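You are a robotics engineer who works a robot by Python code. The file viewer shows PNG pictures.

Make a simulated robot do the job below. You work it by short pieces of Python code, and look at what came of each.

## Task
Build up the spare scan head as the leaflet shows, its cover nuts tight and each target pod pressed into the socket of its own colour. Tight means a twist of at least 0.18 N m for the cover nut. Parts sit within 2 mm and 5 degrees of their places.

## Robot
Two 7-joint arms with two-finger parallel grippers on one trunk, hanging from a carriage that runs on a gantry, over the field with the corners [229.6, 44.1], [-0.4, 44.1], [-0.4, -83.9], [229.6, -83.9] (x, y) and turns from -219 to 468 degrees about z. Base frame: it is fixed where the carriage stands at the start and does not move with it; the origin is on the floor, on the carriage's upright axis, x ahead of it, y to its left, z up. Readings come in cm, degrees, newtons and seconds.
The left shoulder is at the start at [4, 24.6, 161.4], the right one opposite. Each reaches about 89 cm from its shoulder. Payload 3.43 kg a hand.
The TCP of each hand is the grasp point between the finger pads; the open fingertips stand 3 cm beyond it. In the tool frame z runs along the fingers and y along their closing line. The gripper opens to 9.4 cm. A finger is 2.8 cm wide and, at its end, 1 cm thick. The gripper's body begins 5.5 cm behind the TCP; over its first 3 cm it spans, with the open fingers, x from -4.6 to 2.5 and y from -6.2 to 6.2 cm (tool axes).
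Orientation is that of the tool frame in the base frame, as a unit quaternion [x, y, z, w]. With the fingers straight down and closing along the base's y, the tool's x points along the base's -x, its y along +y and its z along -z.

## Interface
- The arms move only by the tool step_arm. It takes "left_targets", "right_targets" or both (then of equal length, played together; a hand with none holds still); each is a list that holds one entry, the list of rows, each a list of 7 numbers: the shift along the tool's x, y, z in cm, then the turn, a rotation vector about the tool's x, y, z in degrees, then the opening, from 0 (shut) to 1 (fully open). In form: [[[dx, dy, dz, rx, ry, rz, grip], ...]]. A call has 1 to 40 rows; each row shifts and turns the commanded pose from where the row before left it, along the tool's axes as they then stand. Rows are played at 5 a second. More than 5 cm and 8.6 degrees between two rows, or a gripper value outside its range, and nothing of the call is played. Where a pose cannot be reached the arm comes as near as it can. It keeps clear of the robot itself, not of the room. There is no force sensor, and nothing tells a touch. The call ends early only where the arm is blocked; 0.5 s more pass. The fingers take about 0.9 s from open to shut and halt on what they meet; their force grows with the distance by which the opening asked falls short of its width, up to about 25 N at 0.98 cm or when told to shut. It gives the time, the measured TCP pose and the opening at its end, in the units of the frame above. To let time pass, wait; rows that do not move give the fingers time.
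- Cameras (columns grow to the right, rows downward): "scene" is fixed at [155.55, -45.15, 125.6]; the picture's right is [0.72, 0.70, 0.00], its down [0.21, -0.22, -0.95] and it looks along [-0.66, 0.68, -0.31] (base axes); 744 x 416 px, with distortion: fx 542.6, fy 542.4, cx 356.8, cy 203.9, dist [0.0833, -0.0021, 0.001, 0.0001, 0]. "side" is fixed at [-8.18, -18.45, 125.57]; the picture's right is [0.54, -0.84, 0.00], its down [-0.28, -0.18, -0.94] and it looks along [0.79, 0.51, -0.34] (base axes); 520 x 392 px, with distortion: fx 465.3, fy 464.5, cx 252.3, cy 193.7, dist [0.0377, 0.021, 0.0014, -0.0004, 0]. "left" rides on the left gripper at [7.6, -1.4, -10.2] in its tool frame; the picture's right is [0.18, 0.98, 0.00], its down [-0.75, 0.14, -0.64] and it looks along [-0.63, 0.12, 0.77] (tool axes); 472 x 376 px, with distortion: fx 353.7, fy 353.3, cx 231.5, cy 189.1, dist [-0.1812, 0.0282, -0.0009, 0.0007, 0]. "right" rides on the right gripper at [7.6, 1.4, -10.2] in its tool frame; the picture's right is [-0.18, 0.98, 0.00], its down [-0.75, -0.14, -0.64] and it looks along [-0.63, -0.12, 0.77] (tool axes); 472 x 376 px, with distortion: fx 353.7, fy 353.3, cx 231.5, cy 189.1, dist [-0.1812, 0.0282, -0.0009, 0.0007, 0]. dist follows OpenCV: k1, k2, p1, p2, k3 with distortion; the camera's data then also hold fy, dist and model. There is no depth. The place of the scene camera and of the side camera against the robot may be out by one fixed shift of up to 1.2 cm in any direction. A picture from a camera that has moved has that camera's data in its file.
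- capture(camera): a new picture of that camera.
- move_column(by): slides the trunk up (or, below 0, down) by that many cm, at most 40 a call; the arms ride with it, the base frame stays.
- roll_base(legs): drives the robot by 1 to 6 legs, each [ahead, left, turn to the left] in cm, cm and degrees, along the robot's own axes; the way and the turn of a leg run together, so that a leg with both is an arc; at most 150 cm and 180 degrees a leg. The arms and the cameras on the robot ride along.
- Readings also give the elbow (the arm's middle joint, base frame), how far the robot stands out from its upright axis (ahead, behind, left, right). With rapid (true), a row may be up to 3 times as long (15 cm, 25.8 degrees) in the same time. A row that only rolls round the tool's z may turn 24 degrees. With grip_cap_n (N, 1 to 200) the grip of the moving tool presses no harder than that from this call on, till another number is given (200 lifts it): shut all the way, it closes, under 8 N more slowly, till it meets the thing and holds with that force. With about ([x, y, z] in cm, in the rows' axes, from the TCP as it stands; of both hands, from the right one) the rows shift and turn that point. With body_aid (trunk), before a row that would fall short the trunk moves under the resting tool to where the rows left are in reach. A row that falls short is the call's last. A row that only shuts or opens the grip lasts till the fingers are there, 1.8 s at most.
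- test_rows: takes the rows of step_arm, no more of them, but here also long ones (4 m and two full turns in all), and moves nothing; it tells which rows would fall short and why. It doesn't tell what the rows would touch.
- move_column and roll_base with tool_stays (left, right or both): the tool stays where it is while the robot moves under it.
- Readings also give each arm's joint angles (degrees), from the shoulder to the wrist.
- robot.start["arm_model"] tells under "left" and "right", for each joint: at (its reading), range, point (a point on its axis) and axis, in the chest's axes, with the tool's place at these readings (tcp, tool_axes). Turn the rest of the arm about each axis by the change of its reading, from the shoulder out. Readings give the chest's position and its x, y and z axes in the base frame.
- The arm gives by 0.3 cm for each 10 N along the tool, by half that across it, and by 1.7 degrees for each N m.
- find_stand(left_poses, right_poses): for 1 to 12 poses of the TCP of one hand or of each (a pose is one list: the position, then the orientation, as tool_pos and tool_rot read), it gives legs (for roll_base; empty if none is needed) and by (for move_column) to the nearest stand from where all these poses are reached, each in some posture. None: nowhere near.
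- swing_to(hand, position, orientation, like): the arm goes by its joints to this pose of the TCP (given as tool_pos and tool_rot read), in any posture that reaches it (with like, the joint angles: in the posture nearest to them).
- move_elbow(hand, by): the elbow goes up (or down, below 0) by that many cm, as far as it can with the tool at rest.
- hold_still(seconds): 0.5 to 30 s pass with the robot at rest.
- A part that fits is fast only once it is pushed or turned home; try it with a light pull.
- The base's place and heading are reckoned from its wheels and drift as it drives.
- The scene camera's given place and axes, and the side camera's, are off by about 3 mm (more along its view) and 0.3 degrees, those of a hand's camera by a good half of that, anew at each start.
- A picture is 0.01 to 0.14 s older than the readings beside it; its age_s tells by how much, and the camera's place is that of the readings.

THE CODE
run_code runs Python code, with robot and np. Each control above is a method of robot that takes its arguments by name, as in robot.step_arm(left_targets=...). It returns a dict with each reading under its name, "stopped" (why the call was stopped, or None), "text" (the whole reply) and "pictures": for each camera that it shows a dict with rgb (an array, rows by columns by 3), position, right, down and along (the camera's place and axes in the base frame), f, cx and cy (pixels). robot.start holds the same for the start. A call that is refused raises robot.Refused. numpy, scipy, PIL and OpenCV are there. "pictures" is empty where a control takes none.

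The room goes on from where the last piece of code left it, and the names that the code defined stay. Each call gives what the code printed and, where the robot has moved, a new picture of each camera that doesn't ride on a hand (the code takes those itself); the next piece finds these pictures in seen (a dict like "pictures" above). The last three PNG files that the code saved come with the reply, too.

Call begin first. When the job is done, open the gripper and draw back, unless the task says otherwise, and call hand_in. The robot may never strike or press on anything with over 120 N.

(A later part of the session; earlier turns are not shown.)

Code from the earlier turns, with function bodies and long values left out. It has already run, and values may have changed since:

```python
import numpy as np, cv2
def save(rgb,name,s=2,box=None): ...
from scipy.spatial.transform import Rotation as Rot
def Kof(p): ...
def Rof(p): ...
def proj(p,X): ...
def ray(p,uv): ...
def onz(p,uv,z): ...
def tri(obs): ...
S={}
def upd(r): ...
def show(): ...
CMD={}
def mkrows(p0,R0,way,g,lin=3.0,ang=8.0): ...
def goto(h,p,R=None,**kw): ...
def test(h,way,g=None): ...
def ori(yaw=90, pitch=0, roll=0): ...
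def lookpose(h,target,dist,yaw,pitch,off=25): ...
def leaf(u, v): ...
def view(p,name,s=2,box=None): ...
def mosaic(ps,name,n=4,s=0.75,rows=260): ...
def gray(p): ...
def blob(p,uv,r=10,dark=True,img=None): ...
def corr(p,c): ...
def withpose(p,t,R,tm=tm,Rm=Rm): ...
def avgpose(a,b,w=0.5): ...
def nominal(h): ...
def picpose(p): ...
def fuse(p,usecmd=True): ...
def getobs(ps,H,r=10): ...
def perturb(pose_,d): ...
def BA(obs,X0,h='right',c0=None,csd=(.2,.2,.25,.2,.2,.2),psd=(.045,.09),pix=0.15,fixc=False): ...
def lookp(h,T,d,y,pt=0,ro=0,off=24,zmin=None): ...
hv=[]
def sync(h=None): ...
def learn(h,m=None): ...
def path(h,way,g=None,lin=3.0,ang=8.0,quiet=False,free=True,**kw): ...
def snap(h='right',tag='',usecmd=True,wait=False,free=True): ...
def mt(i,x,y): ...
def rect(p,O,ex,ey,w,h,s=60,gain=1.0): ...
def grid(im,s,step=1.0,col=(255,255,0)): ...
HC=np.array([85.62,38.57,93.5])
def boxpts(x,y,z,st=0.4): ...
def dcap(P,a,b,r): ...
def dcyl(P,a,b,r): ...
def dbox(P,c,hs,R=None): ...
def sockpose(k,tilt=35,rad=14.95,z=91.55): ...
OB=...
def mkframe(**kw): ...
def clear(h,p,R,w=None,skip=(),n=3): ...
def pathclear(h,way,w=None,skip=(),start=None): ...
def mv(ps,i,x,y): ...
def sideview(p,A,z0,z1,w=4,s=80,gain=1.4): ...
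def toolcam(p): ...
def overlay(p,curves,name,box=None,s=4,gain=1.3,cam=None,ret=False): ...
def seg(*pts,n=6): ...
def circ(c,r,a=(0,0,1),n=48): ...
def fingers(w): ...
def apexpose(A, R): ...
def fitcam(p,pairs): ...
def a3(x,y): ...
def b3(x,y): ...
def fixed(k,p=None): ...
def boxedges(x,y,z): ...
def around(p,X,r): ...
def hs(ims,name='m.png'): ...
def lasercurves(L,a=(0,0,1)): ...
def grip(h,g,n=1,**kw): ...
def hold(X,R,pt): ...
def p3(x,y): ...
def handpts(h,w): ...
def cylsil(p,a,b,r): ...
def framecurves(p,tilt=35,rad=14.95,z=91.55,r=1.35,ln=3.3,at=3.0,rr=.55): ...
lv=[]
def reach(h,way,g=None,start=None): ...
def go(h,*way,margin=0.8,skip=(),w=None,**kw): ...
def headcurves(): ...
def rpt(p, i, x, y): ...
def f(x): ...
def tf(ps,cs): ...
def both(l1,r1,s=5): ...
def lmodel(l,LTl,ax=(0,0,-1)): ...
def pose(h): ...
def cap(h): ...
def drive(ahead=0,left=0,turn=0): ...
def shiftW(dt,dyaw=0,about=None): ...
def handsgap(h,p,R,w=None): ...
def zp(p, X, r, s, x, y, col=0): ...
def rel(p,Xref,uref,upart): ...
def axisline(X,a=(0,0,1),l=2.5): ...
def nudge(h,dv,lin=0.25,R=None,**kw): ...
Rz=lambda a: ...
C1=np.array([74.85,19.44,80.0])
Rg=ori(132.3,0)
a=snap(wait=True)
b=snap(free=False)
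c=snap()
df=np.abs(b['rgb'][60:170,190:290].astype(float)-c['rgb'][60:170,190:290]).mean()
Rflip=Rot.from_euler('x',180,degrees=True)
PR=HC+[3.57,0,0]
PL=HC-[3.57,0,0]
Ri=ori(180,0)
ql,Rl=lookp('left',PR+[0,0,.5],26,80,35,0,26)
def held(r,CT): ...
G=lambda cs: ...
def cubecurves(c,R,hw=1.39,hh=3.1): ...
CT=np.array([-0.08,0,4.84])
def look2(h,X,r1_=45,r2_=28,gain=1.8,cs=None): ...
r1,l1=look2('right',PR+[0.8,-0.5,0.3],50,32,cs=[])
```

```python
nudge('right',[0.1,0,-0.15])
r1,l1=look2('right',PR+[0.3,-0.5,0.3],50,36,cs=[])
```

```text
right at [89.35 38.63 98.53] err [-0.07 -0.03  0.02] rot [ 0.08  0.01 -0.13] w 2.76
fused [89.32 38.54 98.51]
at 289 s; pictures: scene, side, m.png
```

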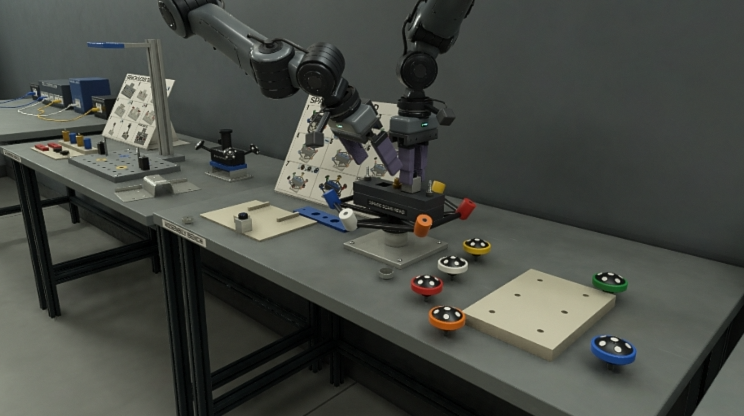

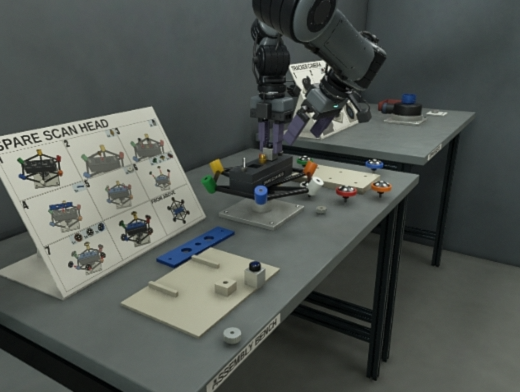

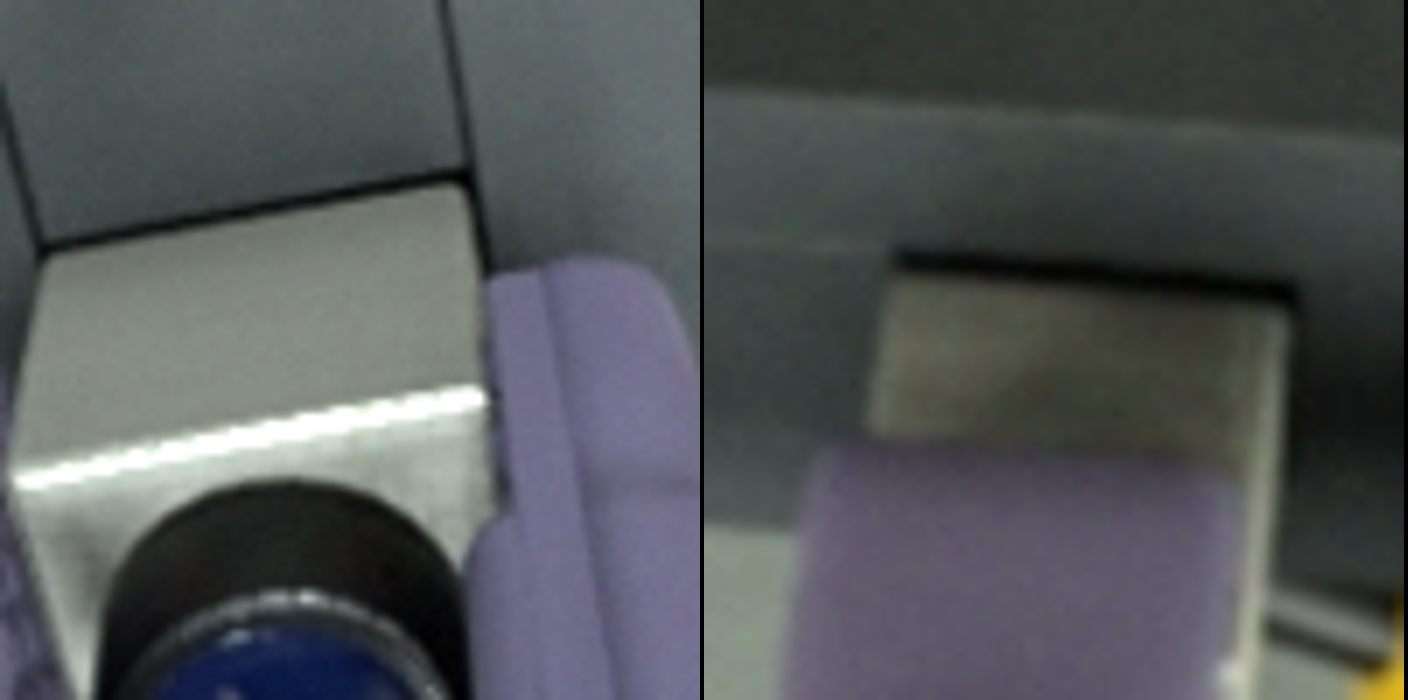

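```python
def descend(h,steps,axis=(0,0,-1),lim=0.3,lin=0.2):
    axis=np.array(axis,float)
    for s_ in steps:
        nudge(h,axis*s_,lin=lin,quiet=True)
        e=pose(h)[0]-CMD[h][0]; lag=-e@axis
        print('  z',pose(h)[0],'lag %.2f'%lag,'lat',e+lag*axis,'w',S[h+'_gripper_width'])
        if lag>lim: return False
    return True
descend('right',[0.35,0.35,0.5,0.5])
r1,l1=look2('right',PR+[0.3,-0.5,0.3],60,45,cs=[])
```

```text
z [89.36 38.67 98.26] lag 0.10 lat [-0.06  0.01  0.  ] w 2.76
  z [89.3  38.68 97.85] lag 0.04 lat [-0.12  0.02  0.  ] w 2.76
  z [89.34 38.69 97.29] lag -0.02 lat [-0.08  0.03  0.  ] w 2.76
  z [89.2 38.7 96.8] lag -0.01 lat [-0.22  0.04  0.  ] w 2.76
fused [89.29 38.64 96.87]
at 293 s; pictures: scene, side, m.png
```

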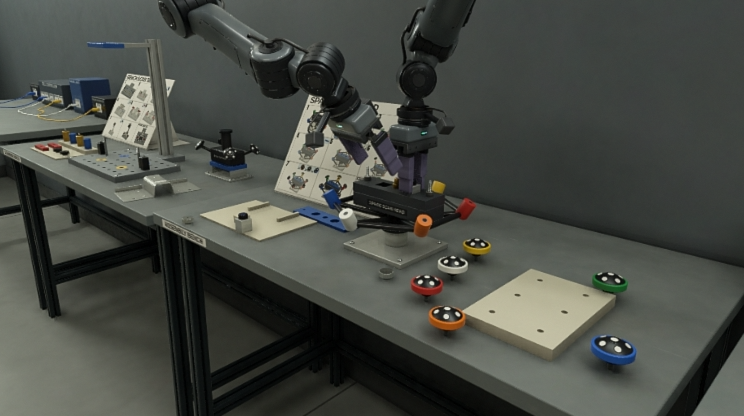

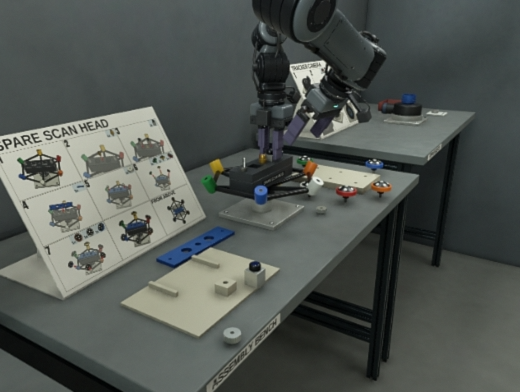

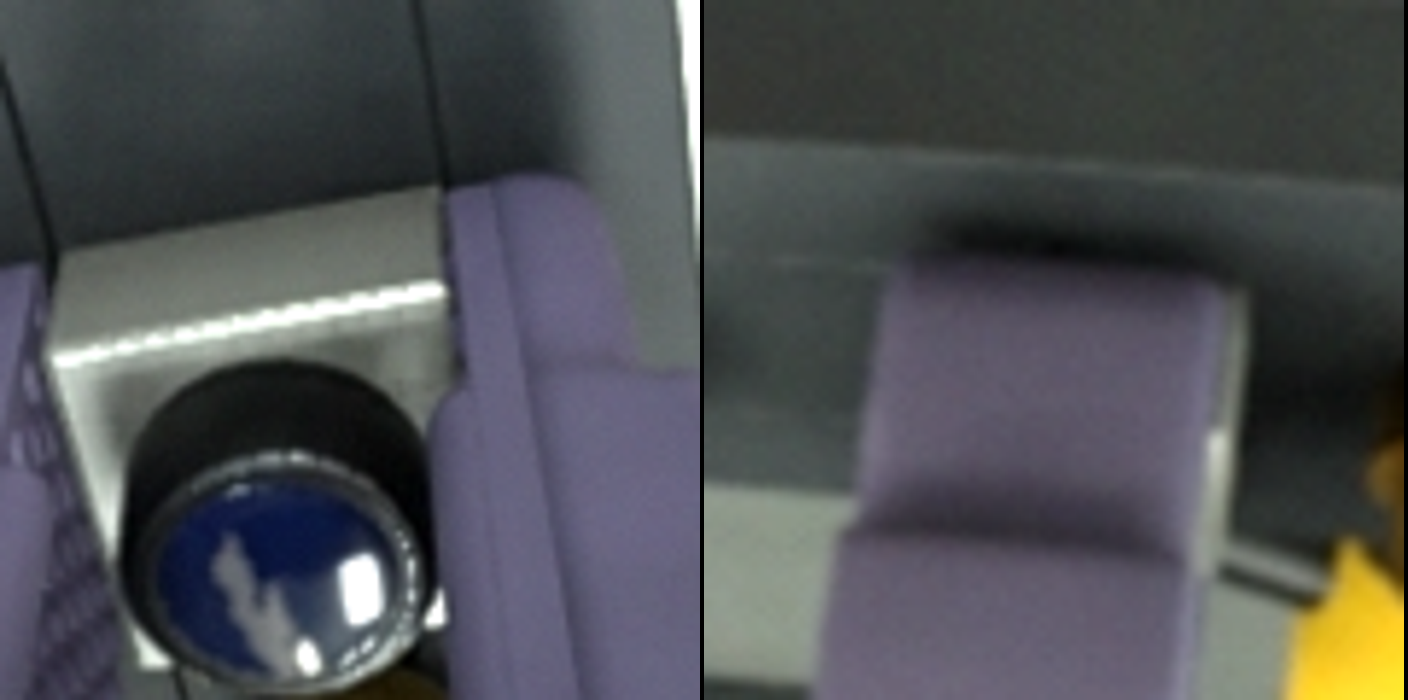

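```python
descend('right',[0.22]); grip('right',0.42,3)
nudge('right',[0,0,3.5],lin=1.0)
a=snap('right',wait=True); b=snap('left')
cs=cubecurves(PR-[0,0,2.2],Rz(0))
hs([overlay(a,cs,None,around(a,PR,55),6,gain=1.6,ret=True),overlay(b,cs,None,around(b,PR,42),8,gain=1.6,ret=True)])
```

```text
z [89.26 38.63 96.57] lag -0.02 lat [-0.16 -0.03  0.  ] w 2.76
right width 3.93 [-0.17 -0.03 -0.02]
right at [89.28 38.64 99.92] err [-0.14 -0.02 -0.17] rot [ 0.08  0.24 -0.02] w 3.93
at 297 s; pictures: scene, side, m.png
```

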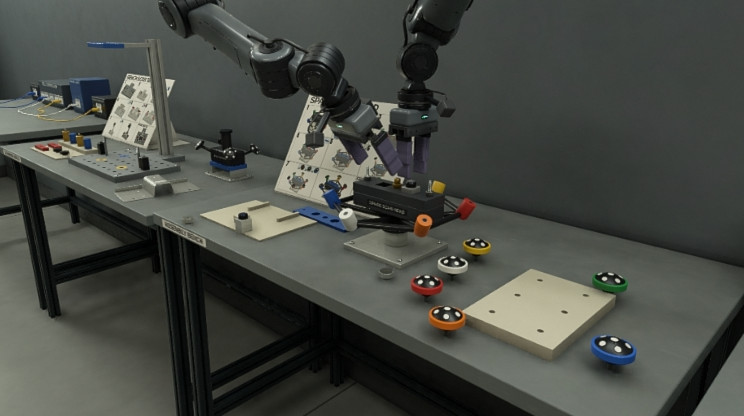

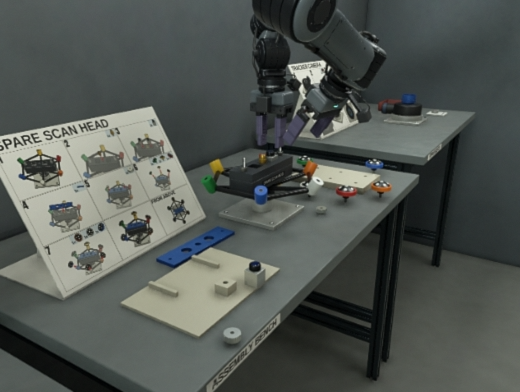

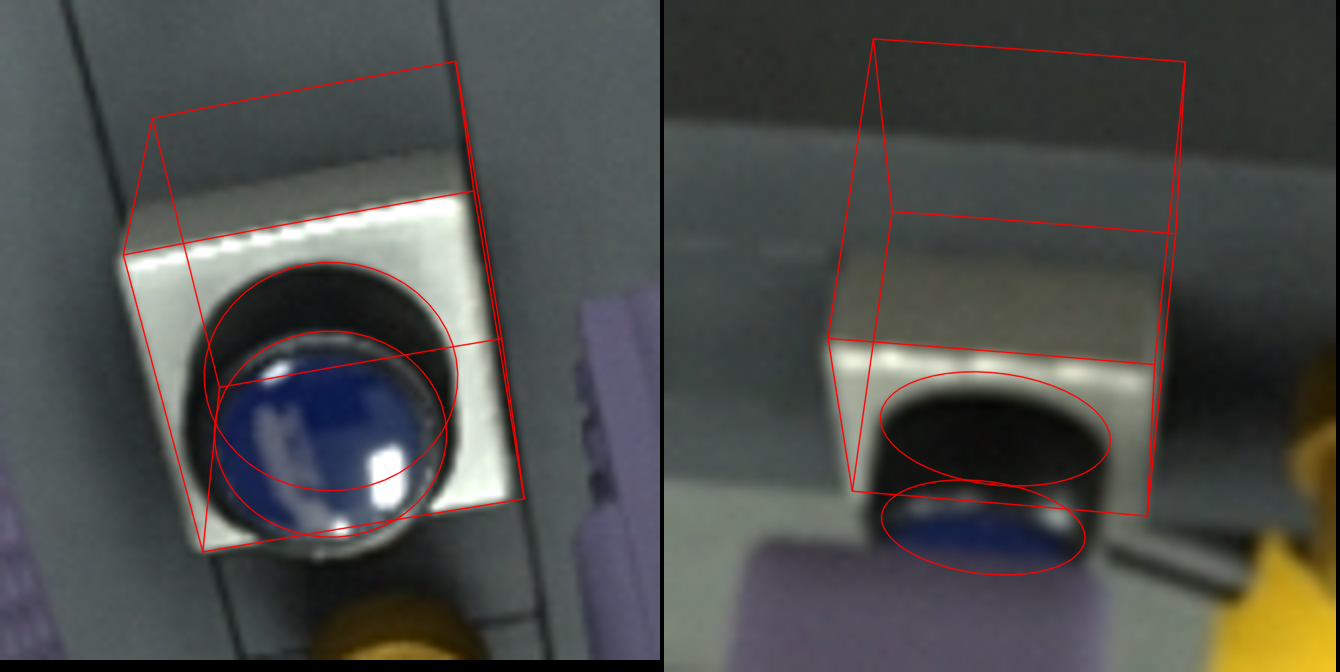

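```python
go('right',(np.r_[PR[:2]+[0.1,0.05],96.92],ori(180,0)),lin=1,margin=0.1,free=False)
grip('right',0.0,2,grip_cap_n=200); b0=snap('left',free=False)
descend('right',[0.3,0.3],lim=0.7); b1=snap('left',free=False)
nudge('right',[0,0,0.55]); grip('right',0.45,2); nudge('right',[0,0,4],lin=1.0)
b2=snap('left')
hs([overlay(q,cs,None,around(b,PR,42),4,gain=1.6,cam=b,ret=True) for q in(b,b0,b1,b2)])
# pocket depth
p=hv[0]; u=proj(p,HC+[(77-359.5)/60,-(126-149.5)/60,0])[0]; dr=ray(p,u); t=(HC[1]+1.425-p['position'][1])/dr[1]; print(p['position']+t*dr-HC)
```

```text
right at [89.28 38.5  96.75] err [-0.01 -0.12 -0.17] rot [ 0.    0.34 -0.23] w 3.93
right width 2.71 [-0.07 -0.04 -0.16]
  z [89.22 38.6  96.75] lag 0.13 lat [-0.07 -0.02  0.  ] w 2.71
  z [89.2  38.63 96.75] lag 0.43 lat [-0.09  0.01  0.  ] w 2.71
right at [89.19 38.62 96.76] err [-0.1   0.   -0.11] rot [ 0.11 -0.34 -0.11] w 2.71
right width 4.22 [-0.12  0.   -0.11]
right at [ 89.21  38.65 100.79] err [-0.08  0.03 -0.08] rot [ 0.11 -0.34 -0.11] w 4.22
[-5.05  1.42 -1.99]
at 303 s; pictures: scene, side, m.png
```

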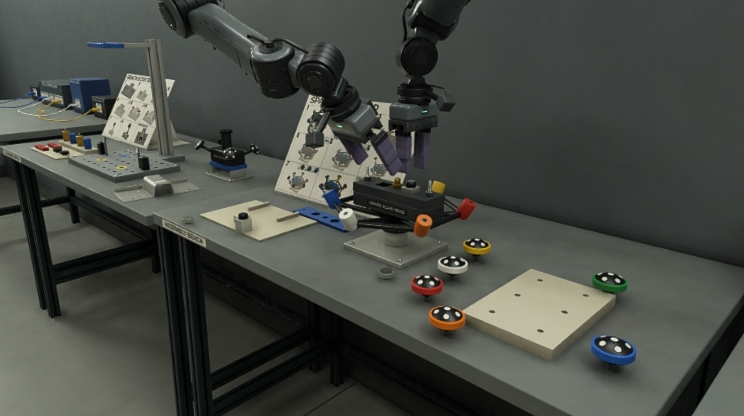

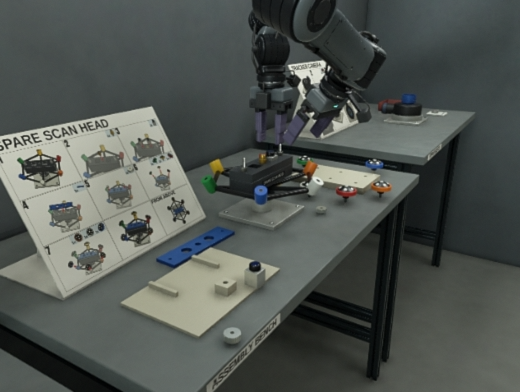

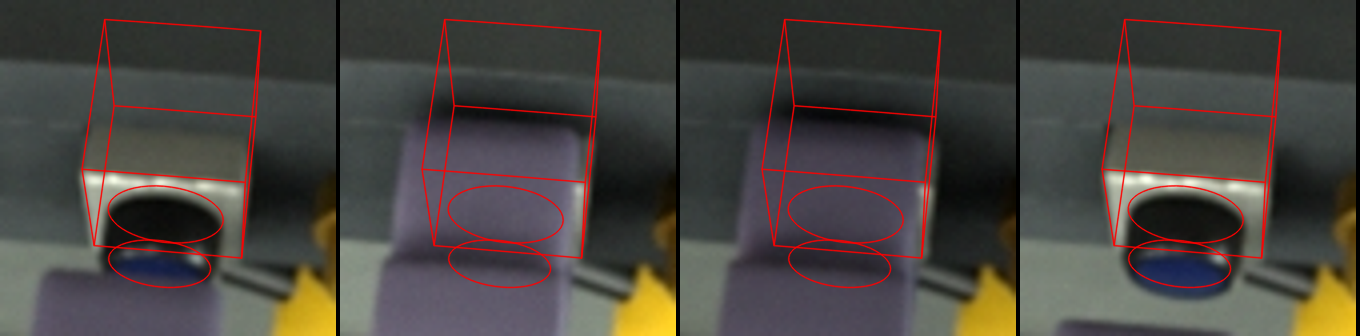

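```python
OB['camR']=('box',PR+[0,0,0.5],(1.4,1.4,0.5)); OB['lensR']=('cyl',PR,PR+[0,0,2.1],1.05)
go('right',([97,34,104],ori(160,10)),g=1.0)
C2=np.array([54.64,21.21,80.35]); Rg=ori(0,0)
go('left',([72,22,103],ori(60,20)),([57,21,96],ori(10,0)),(C2+[0,0,10],Rg),g=0.47); snap('left',wait=True)
go('left',(C2+[0,0,4.85],Rg),lin=1.5,skip=('cam2',)); a=snap('left',wait=True)
CT=a['fused'][1].inv().apply(C2-a['fused'][0]); print(CT)
overlay(a,cubecurves(C2,Rz(0),hh=3.03),'m.png',around(a,C2+[0,0,2.5],90),4)
```

```text
right at [ 96.79  34.43 104.23] err [-0.21  0.43  0.23] rot [ 0.85  0.12 -1.02] w 9.28
left at [54.68 21.23 90.19] err [ 0.04  0.02 -0.16] rot [-0.23 -0.11 -0.23] w 4.45
left at [54.39 21.2  85.15] err [-0.25 -0.01 -0.05] rot [-0.23 -0.11 -0.11] w 4.45
[-0.09  0.01  4.85]
at 310 s; pictures: scene, side, m.png
```

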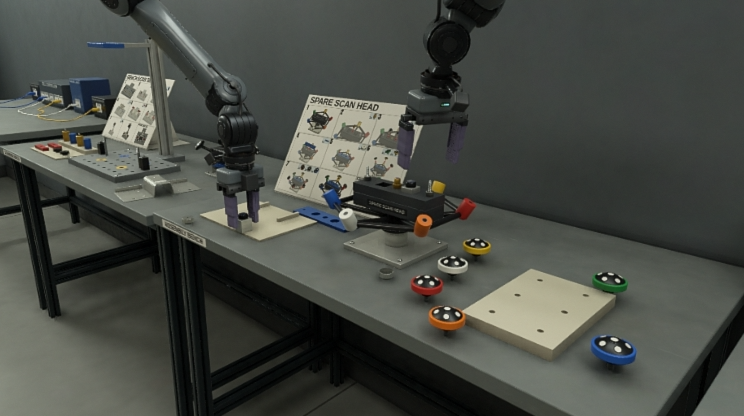

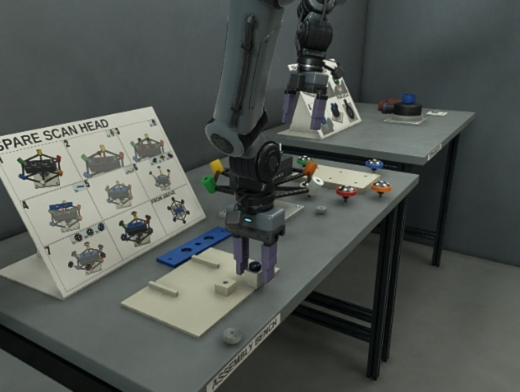

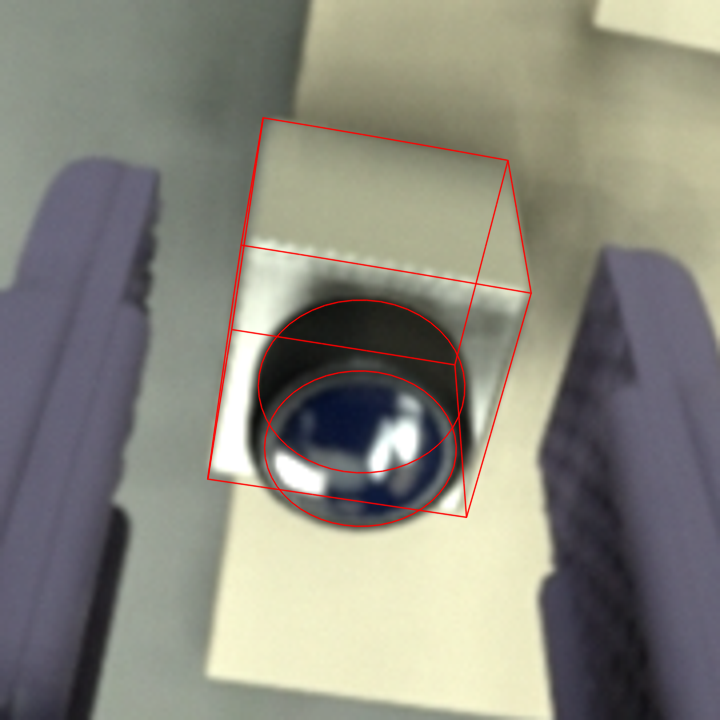

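```python
grip('left',0.0,2,grip_cap_n=7); grip('left',0.0,1,grip_cap_n=18); b=snap('left',free=False)
OB.pop('cam2')
go('left',(C2+[0,0,5.9],Rg),lin=0.7); upd(robot.hold_still(seconds=1.5)); c=snap('left')
print('diff',np.abs(b['rgb'][60:170,190:290].astype(float)-c['rgb'][60:170,190:290]).mean(),S['left_gripper_width'],pose('right')[0]-CMD['right'][0])
CT=np.array([-0.06,0,4.85]); Ri=ori(0,0)
go('left',([58,24,95],Rg),([66,32,104],Rg),(hold(PL+[0,0,5],Ri,CT),Ri),lin=2,ang=6); snap('left',wait=True)
go('left',(hold(PL+[0,0,2.5],Ri,CT),Ri),lin=1.2); snap('left',wait=True)
qr,Rr=lookp('right',PL+[0,0,.5],26,100,35,0,26); print(handsgap('right',qr,Rr))
go('right',([94,27,104],ori(125,30)),(qr,Rr),ang=7)
go('left',(hold(PL+[0,0,0.45],Ri,CT),Ri),lin=0.8,margin=0.3)
l1,r1=look2('left',PL+[-0.3,-0.5,0.3],50,36,cs=[])
```

```text
left width 2.76 [-0.16 -0.01 -0.04]
left width 2.72 [-0.16 -0.01 -0.04]
left at [54.56 21.19 86.26] err [-0.08 -0.02  0.01] rot [-0.23  0.11  0.  ] w 2.72
diff 6.323090909090909 2.72 [-0.18 -0.05  0.14]
left at [ 82.11  38.47 103.42] err [ 0.12 -0.1   0.07] rot [ 0.23  0.46 -0.11] w 2.72
left at [ 82.1   38.62 100.8 ] err [ 0.11  0.05 -0.05] rot [0.34 0.34 0.11] w 2.72
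3.873090360028798
right at [ 83.26  28.15 102.62] err [ 0.07  0.05 -0.1 ] rot [-0.31 -0.1  -0.07] w 9.4
left at [81.95 38.56 98.66] err [-0.04 -0.01 -0.14] rot [-0.11 -0.11 -0.11] w 2.72
fused [81.98 38.56 98.83]
at 326 s; pictures: scene, side, m.png
```

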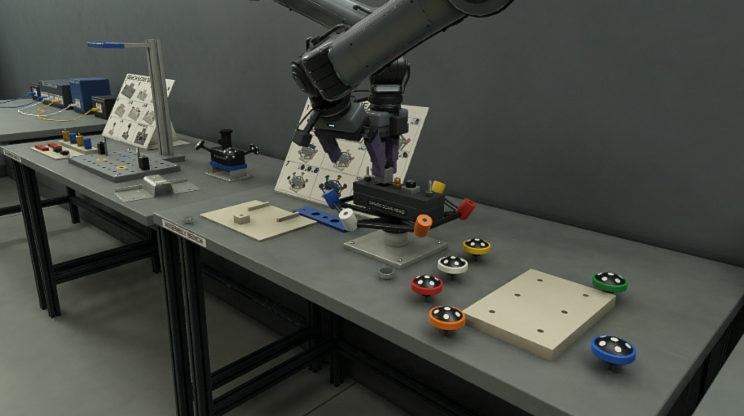

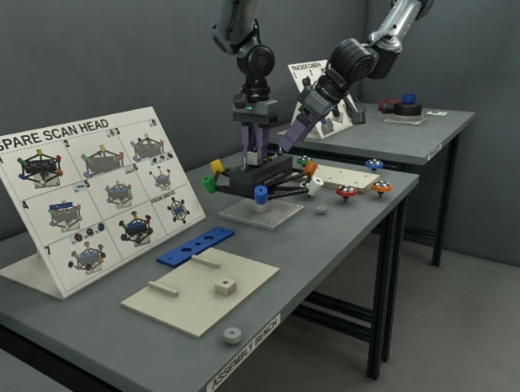

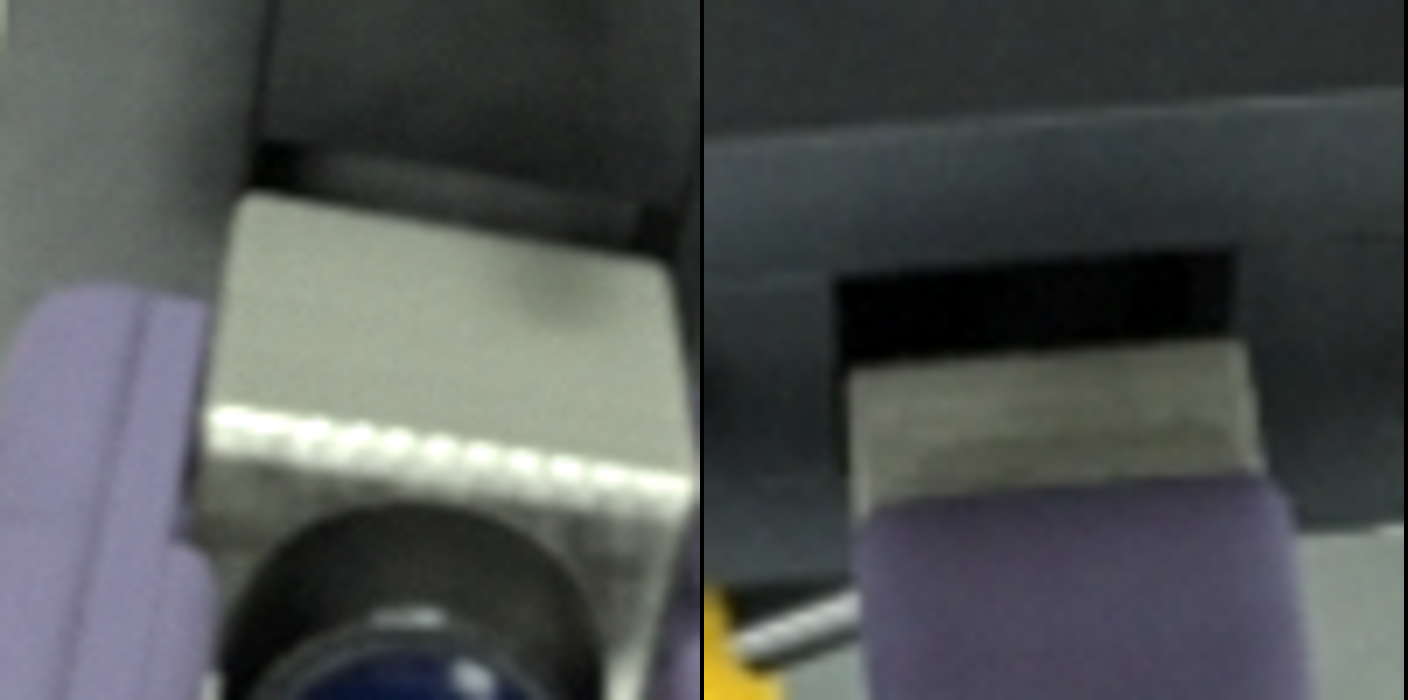

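```python
nudge('left',[0,0.1,-0.45])
l1,r1=look2('left',PL+[-0.3,0,0.3],50,36,cs=[],gain=2.2)
```

```text
left at [81.92 38.86 98.28] err [-0.06  0.19 -0.05] rot [0.02 0.02 0.02] w 2.72
fused [81.96 38.79 98.4 ]
at 327 s; pictures: scene, side, m.png
```

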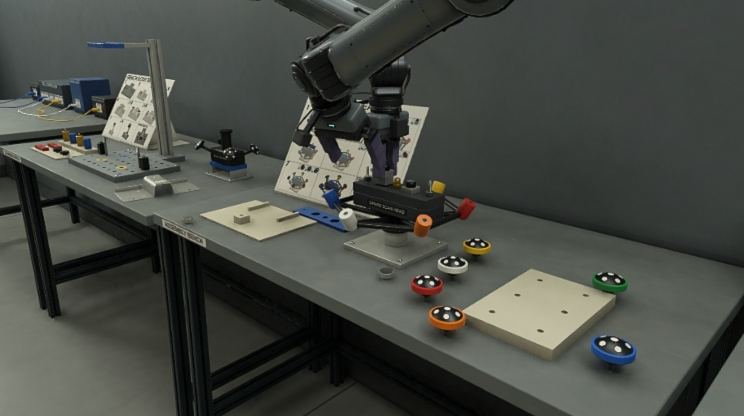

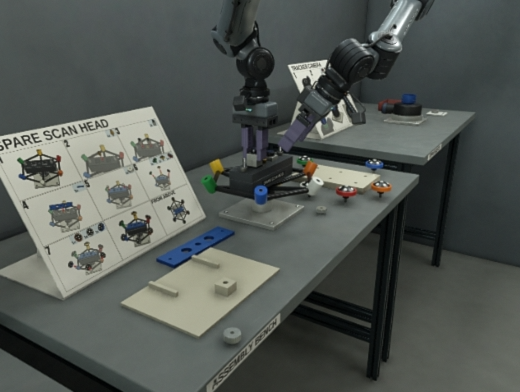

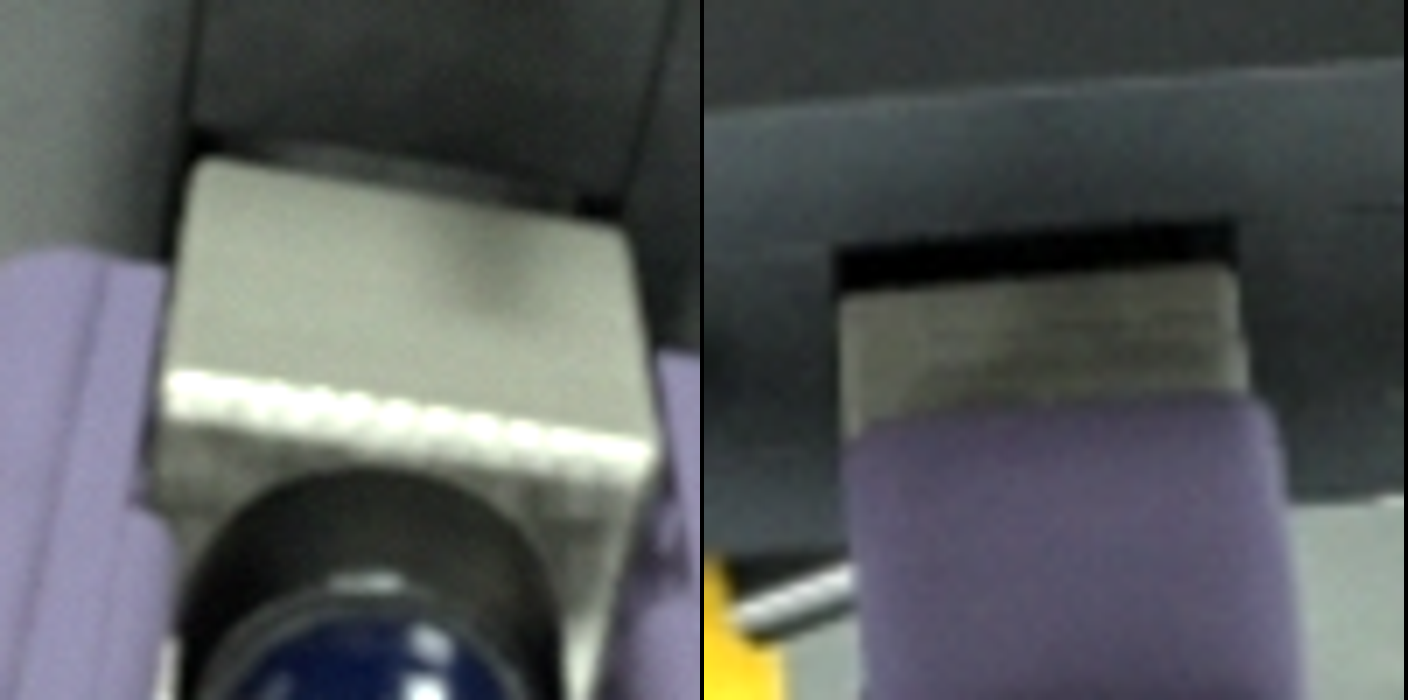

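```python
nudge('left',[-0.02,-0.03,-0.1])
ok=descend('left',[0.35,0.35,0.4,0.4])
l1,r1=look2('left',PL+[-0.3,0,0.3],60,45,cs=[],gain=2.0)
```

```text
left at [81.86 38.66 98.21] err [-0.1   0.02 -0.02] rot [-0.1   0.02  0.02] w 2.72
  z [81.97 38.63 97.88] lag 0.00 lat [ 0.01 -0.01  0.  ] w 2.72
  z [81.98 38.65 97.56] lag 0.03 lat [0.02 0.01 0.  ] w 2.72
  z [81.88 38.65 97.06] lag -0.07 lat [-0.08  0.01  0.  ] w 2.72
  z [81.94 38.59 96.64] lag -0.09 lat [-0.02 -0.05  0.  ] w 2.72
fused [82.   38.56 96.72]
at 331 s; pictures: scene, side, m.png
```

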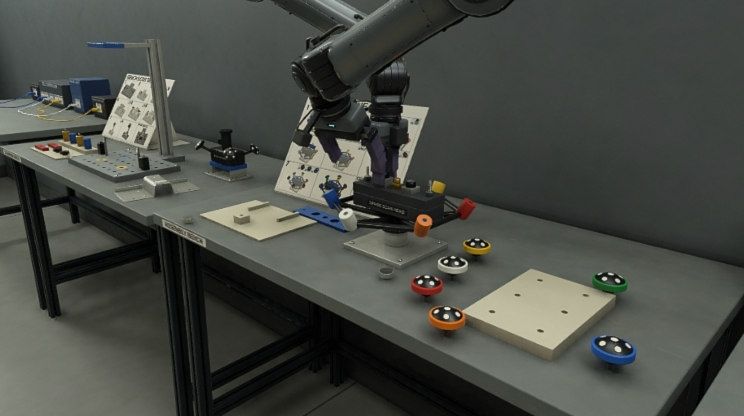

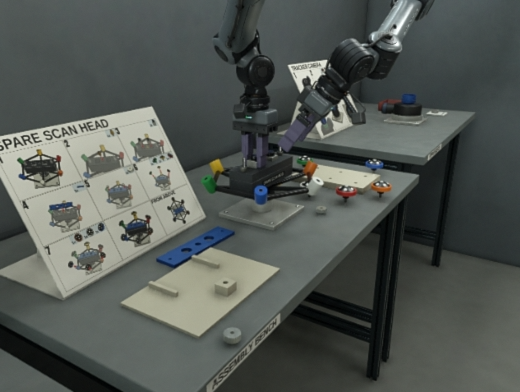

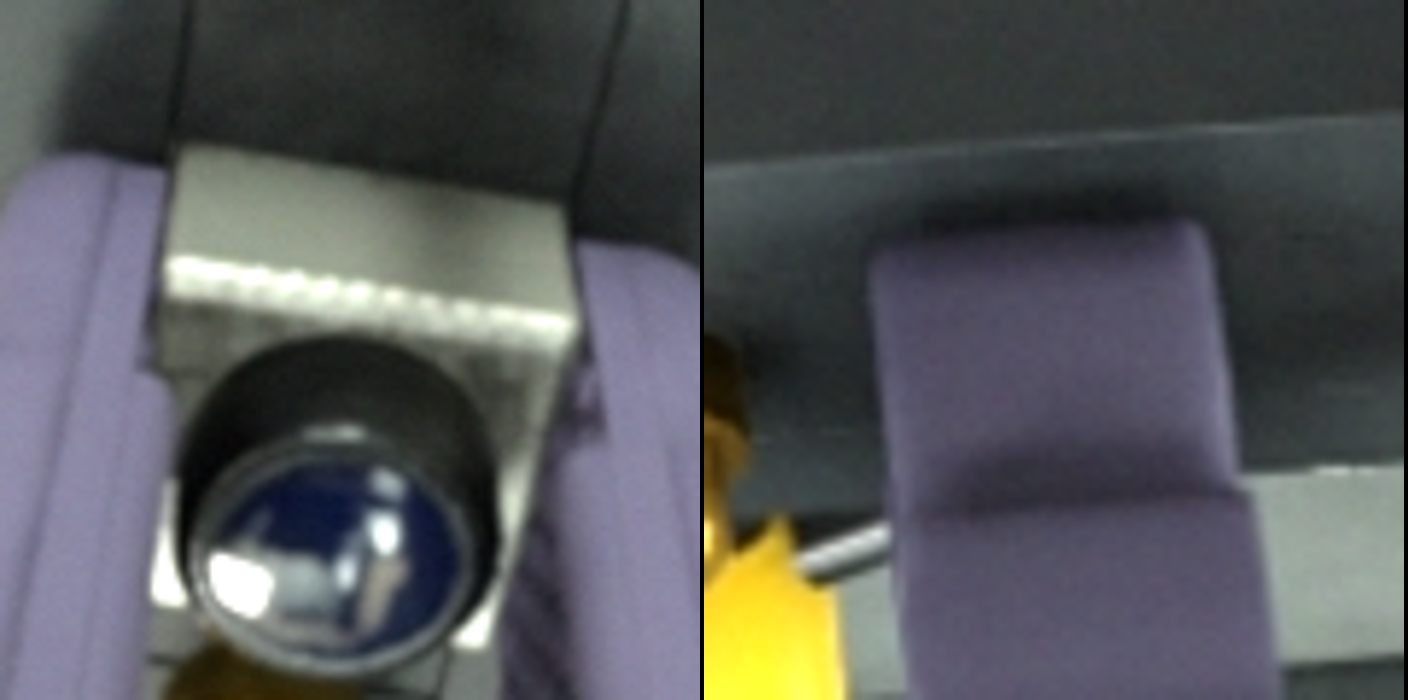

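```python
grip('left',0.38,3); nudge('left',[0,0,0.15]); grip('left',0.0,2,grip_cap_n=200)
descend('left',[0.3,0.3],lim=0.7)
nudge('left',[0,0,0.55]); grip('left',0.45,2); nudge('left',[0,0,5.5],lin=1.2)
OB['camL']=('box',PL+[0,0,0.5],(1.4,1.4,0.5)); OB['lensL']=('cyl',PL,PL+[0,0,2.1],1.05)
go('left',([66,33,103],ori(30,0)),g=1.0)
q,R=lookp('right',HC+[0,0,1],27,100,48,0,26); go('right',(q,R)); a=snap(wait=True)
im=grid(rect(a,HC+[0,-1.4,1.2],[1,0,0],[0,0,1],22,5,60,1.6),60); save(im,'m2.png',1)
cvs=[]
for y,pt,dd in [(80,0,28),(0,0,26),(40,5,26)]:
    q,R=lookp('left',(61,39.5,80.5),dd,y,pt,0,22,zmin=96); print(q,clear('left',q,R,9.4)); go('left',(q,R),ang=7); cvs.append(snap('left',wait=True))
mosaic(cvs,'m.png',2,1.6)
```

```text
left width 3.53 [-0.03 -0.06 -0.1 ]
left at [81.97 38.69 96.91] err [0.01 0.05 0.03] rot [-0.1   0.02 -0.1 ] w 3.53
left width 2.73 [0.01 0.05 0.03]
  z [81.99 38.71 96.9 ] lag 0.32 lat [0.03 0.07 0.  ] w 2.73
  z [82.01 38.71 96.9 ] lag 0.62 lat [0.05 0.07 0.  ] w 2.73
left at [82.   38.7  96.91] err [0.04 0.06 0.08] rot [-0.1   0.02  0.02] w 2.73
left width 4.21 [-0.    0.1  -0.11]
left at [ 81.9   38.73 102.25] err [-0.06  0.09 -0.08] rot [-0.1   0.02  0.02] w 4.21
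left at [ 66.15  33.01 102.99] err [ 0.15  0.01 -0.01] rot [ 0.03 -0.11 -0.2 ] w 9.41
right at [ 87.13  25.76 100.87] err [-0.01  0.28 -0.05] rot [-0.24 -0.14  0.25] w 9.4
[61.05 36.74 96.26] [(6.11, 'fing', 's_blue'), (7.76, 'fing', 'ring_green'), (8.44, 'fing', 'body')]
left at [60.91 36.84 96.19] err [-0.14  0.1  -0.07] rot [ 0.07 -0.09  0.02] w 9.41
[59.03 39.11 96.  ] [(8.23, 'fing', 'leaflet'), (11.27, 'fing', 's_green'), (11.4, 'fing', 's_blue')]
left at [58.97 39.14 96.04] err [-0.06  0.03  0.04] rot [-0.23 -0.11  0.11] w 9.41
[58.82 37.16 96.  ] [(8.33, 'fing', 's_blue'), (10.17, 'fing', 'leaflet'), (10.55, 'fing', 'ring_green')]
left at [58.72 37.21 95.97] err [-0.1   0.05 -0.03] rot [ 0.06 -0.1  -0.19] w 9.41
at 350 s; pictures: scene, side, m2.png, m.png
```

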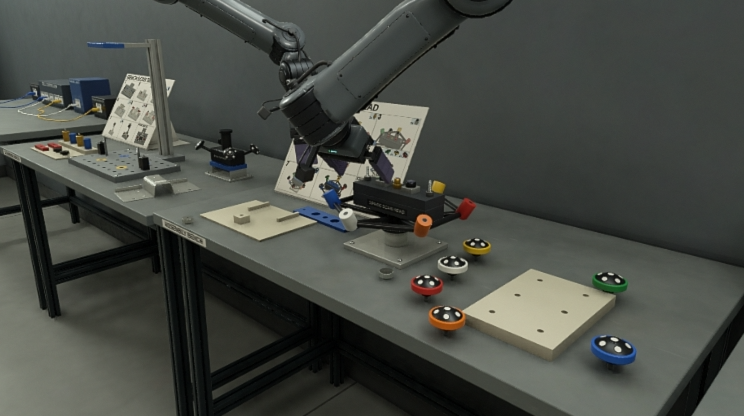

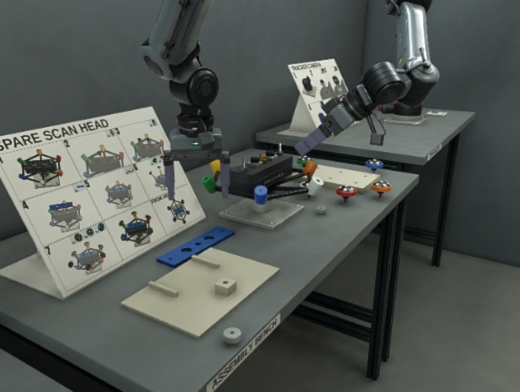

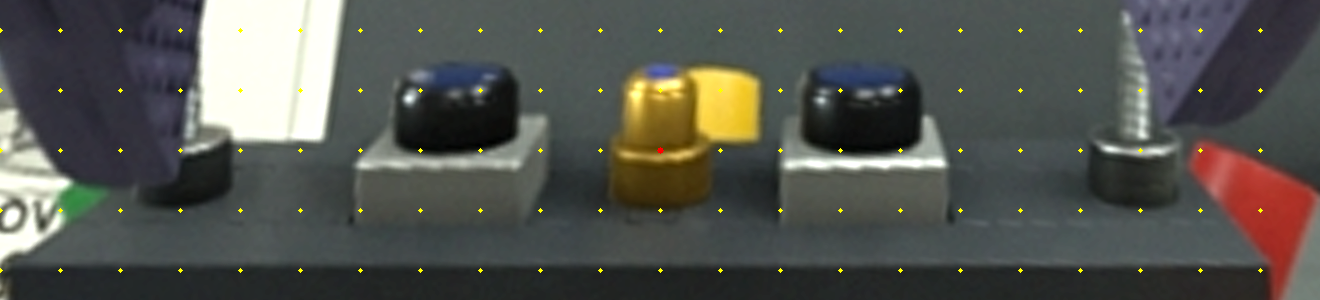

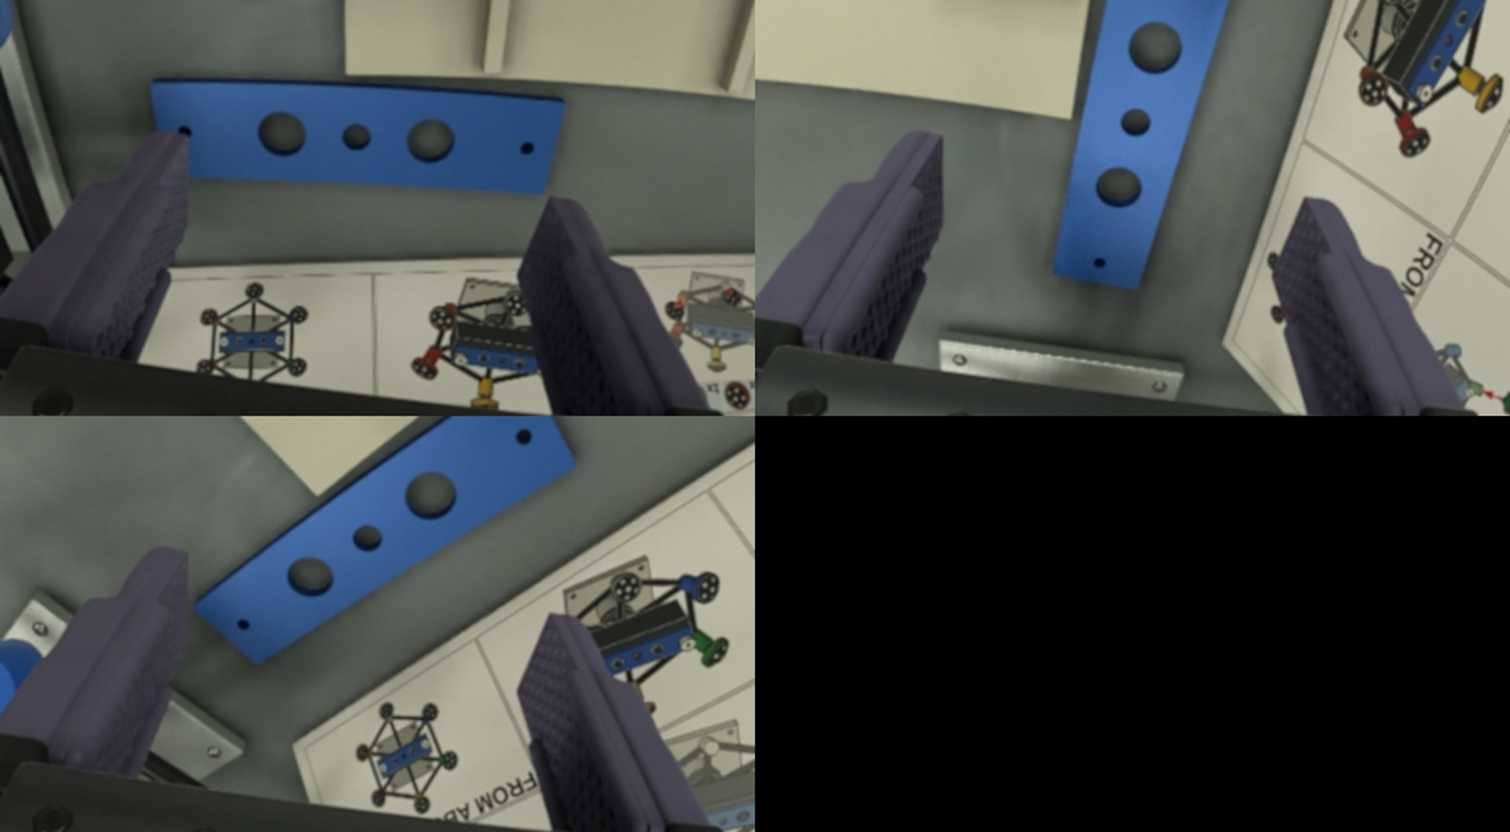

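```python
def mp(i,x,y): return mv(cvs,i,x,y)
h1=tri([mp(0,184,132),mp(1,1099,263),mp(2,243,624),(lv[0],p3(865,170))]); h2=tri([mp(0,527,148),mp(2,524,437)]); print(h1,h2)
tc=tri([mp(0,346,74),mp(1,1072,119),mp(2,317,496)]); print('tray corner',tc)
for z in (80.4,80.5,80.6,80.7):
    a_=onz(*mp(0,184,132),z); b_=onz(*mp(0,527,148),z); print(z,a_,b_,np.linalg.norm(a_-b_))
ims=[grid(rect(p,[61,39,80.55],[1,0,0],[0,1,0],23,8,60,1.3),60) for p in cvs]
save(np.vstack(ims),'m.png',1)
```

```text
(array([69.99, 39.76, 80.56]), [[-0.6, -0.9], [0.5, 0.1], [0.2, 0.4], [0.4, -0.2]]) (array([53.22, 40.42, 80.89]), [[0.1, -0.3], [0.1, 0.3]])
tray corner (array([62.01, 37.12, 80.4 ]), [[-0.3, -0.4], [-0.4, 0.2], [0.9, 0.2]])
80.4 [70.02 39.9  80.4 ] [53.07 40.66 80.4 ] 16.961406630752446
80.5 [69.98 39.86 80.5 ] [53.1  40.61 80.5 ] 16.895885260956316
80.6 [69.95 39.82 80.6 ] [53.13 40.57 80.6 ] 16.8303638911602
80.7 [69.91 39.78 80.7 ] [53.16 40.52 80.7 ] 16.76484252136406
at 350 s; pictures: m.png
```

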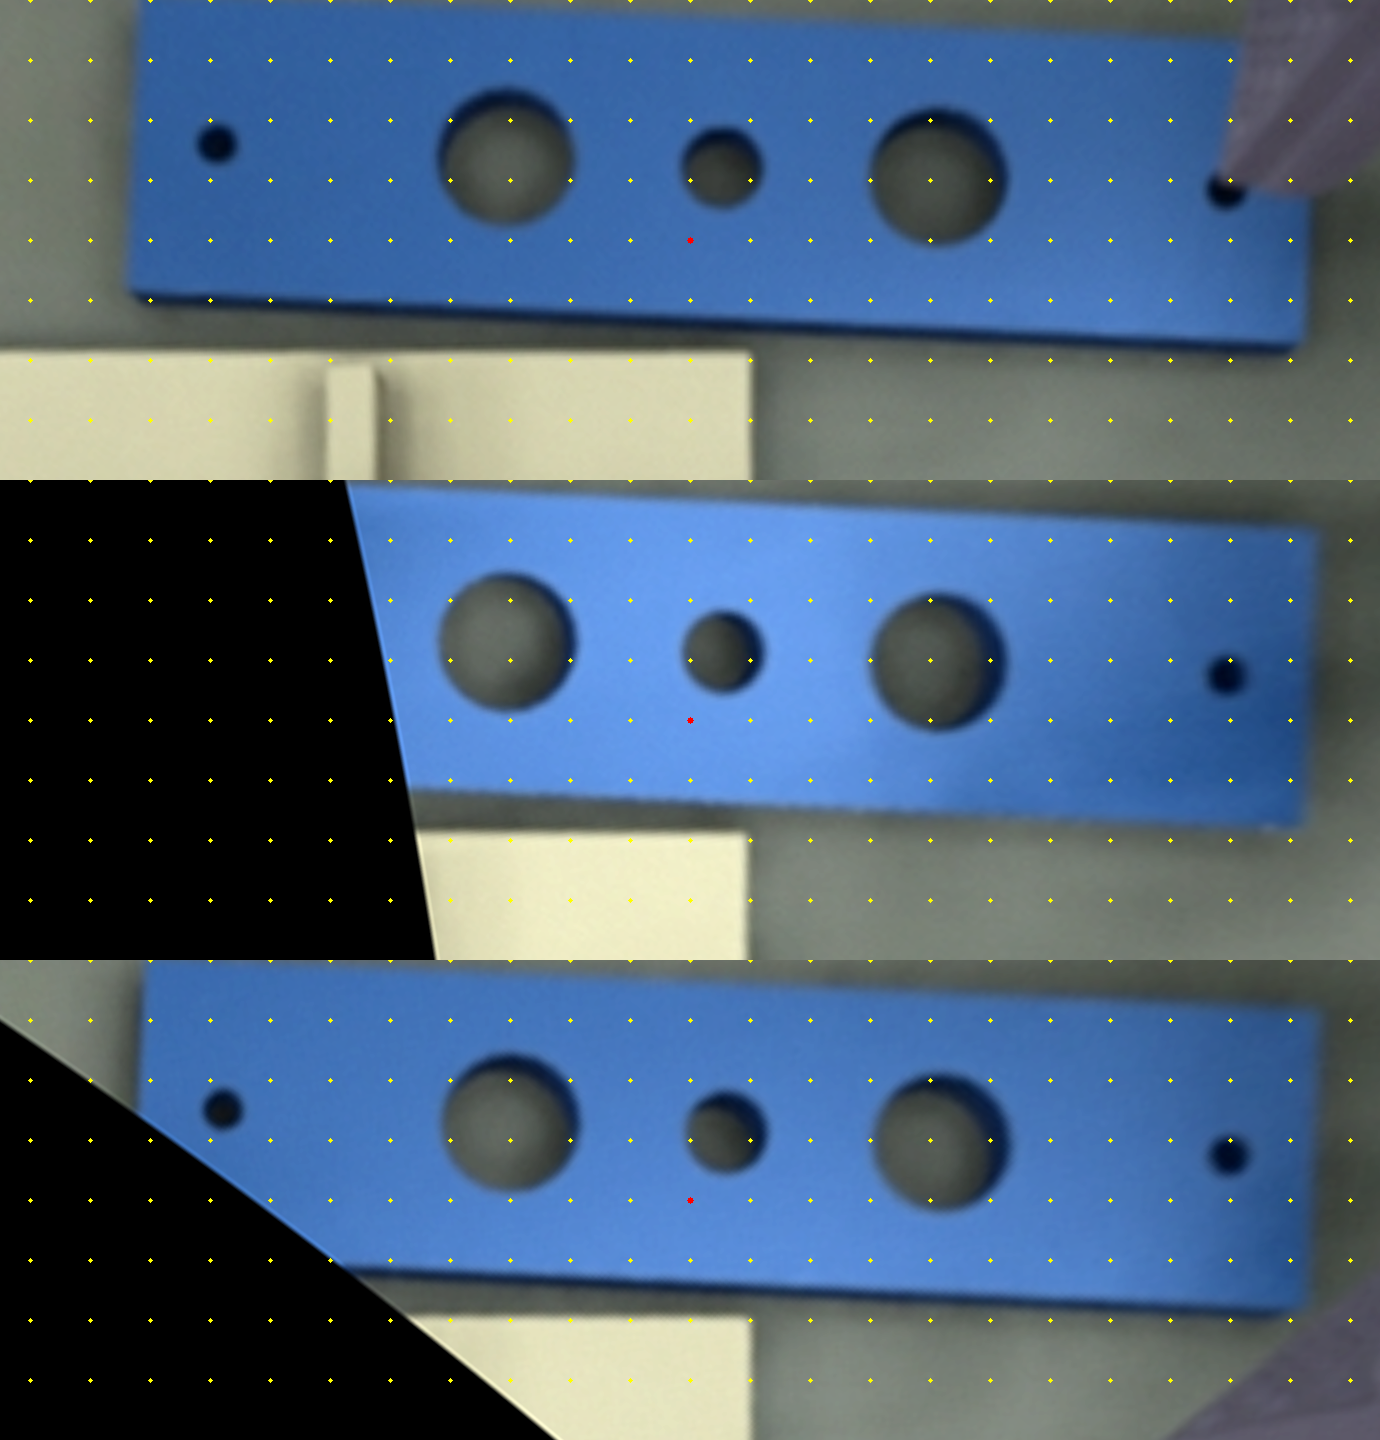

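```python
OB['tray']=('box',(51,28.5,80.2),(11.02,8.63,0.22))
CV=np.array([61.57,40.14,80.0]); RCV=Rz(-2.6)
def covercurves(c,R,th=0.6):
    cs=[seg((-9.8,-2.5,z),(9.8,-2.5,z),(9.8,2.5,z),(-9.8,2.5,z),(-9.8,-2.5,z),n=14) for z in(th,)]+[circ((x,0,th),r) for x,r in[(-8.4,.33),(8.4,.33),(-3.6,1.15),(3.6,1.15),(0,.69)]]
    return [np.array(c,float)+R.apply(x) for x in cs]
go('right',([98,28,104],ori(130,25)))
Rg=ori(-2.6,0); pg=CV+RCV.apply([2.45,0,0])+[0,0,3.1]
print(clear('left',pg,Rg,6.3,('table',)))
go('left',(pg+[0,0,7],Rg),g=0.67); snap('left',wait=True)
go('left',(pg+[0,0,1.2],Rg),lin=1.5,margin=0.3); a=snap('left',wait=True)
overlay(a,covercurves(CV,RCV)+[seg((55,37.13,80.4),(62.02,37.13,80.4),(62.02,30,80.4))],'m.png',s=3)
```

```text
right at [ 98.17  28.11 104.08] err [0.17 0.11 0.08] rot [-0.01 -0.05  0.33] w 9.4
[(0.41, 'fing', 'tray'), (2.77, 'body', 's_green'), (3.53, 'fing', 'leaflet')]
left at [63.87 39.82 90.1 ] err [-0.15 -0.21  0.  ] rot [ 0.23 -0.12 -0.04] w 6.31
left at [63.92 39.9  84.3 ] err [-0.1  -0.13  0.  ] rot [-0.12 -0.11 -0.26] w 6.31
at 356 s; pictures: scene, side, m.png
```

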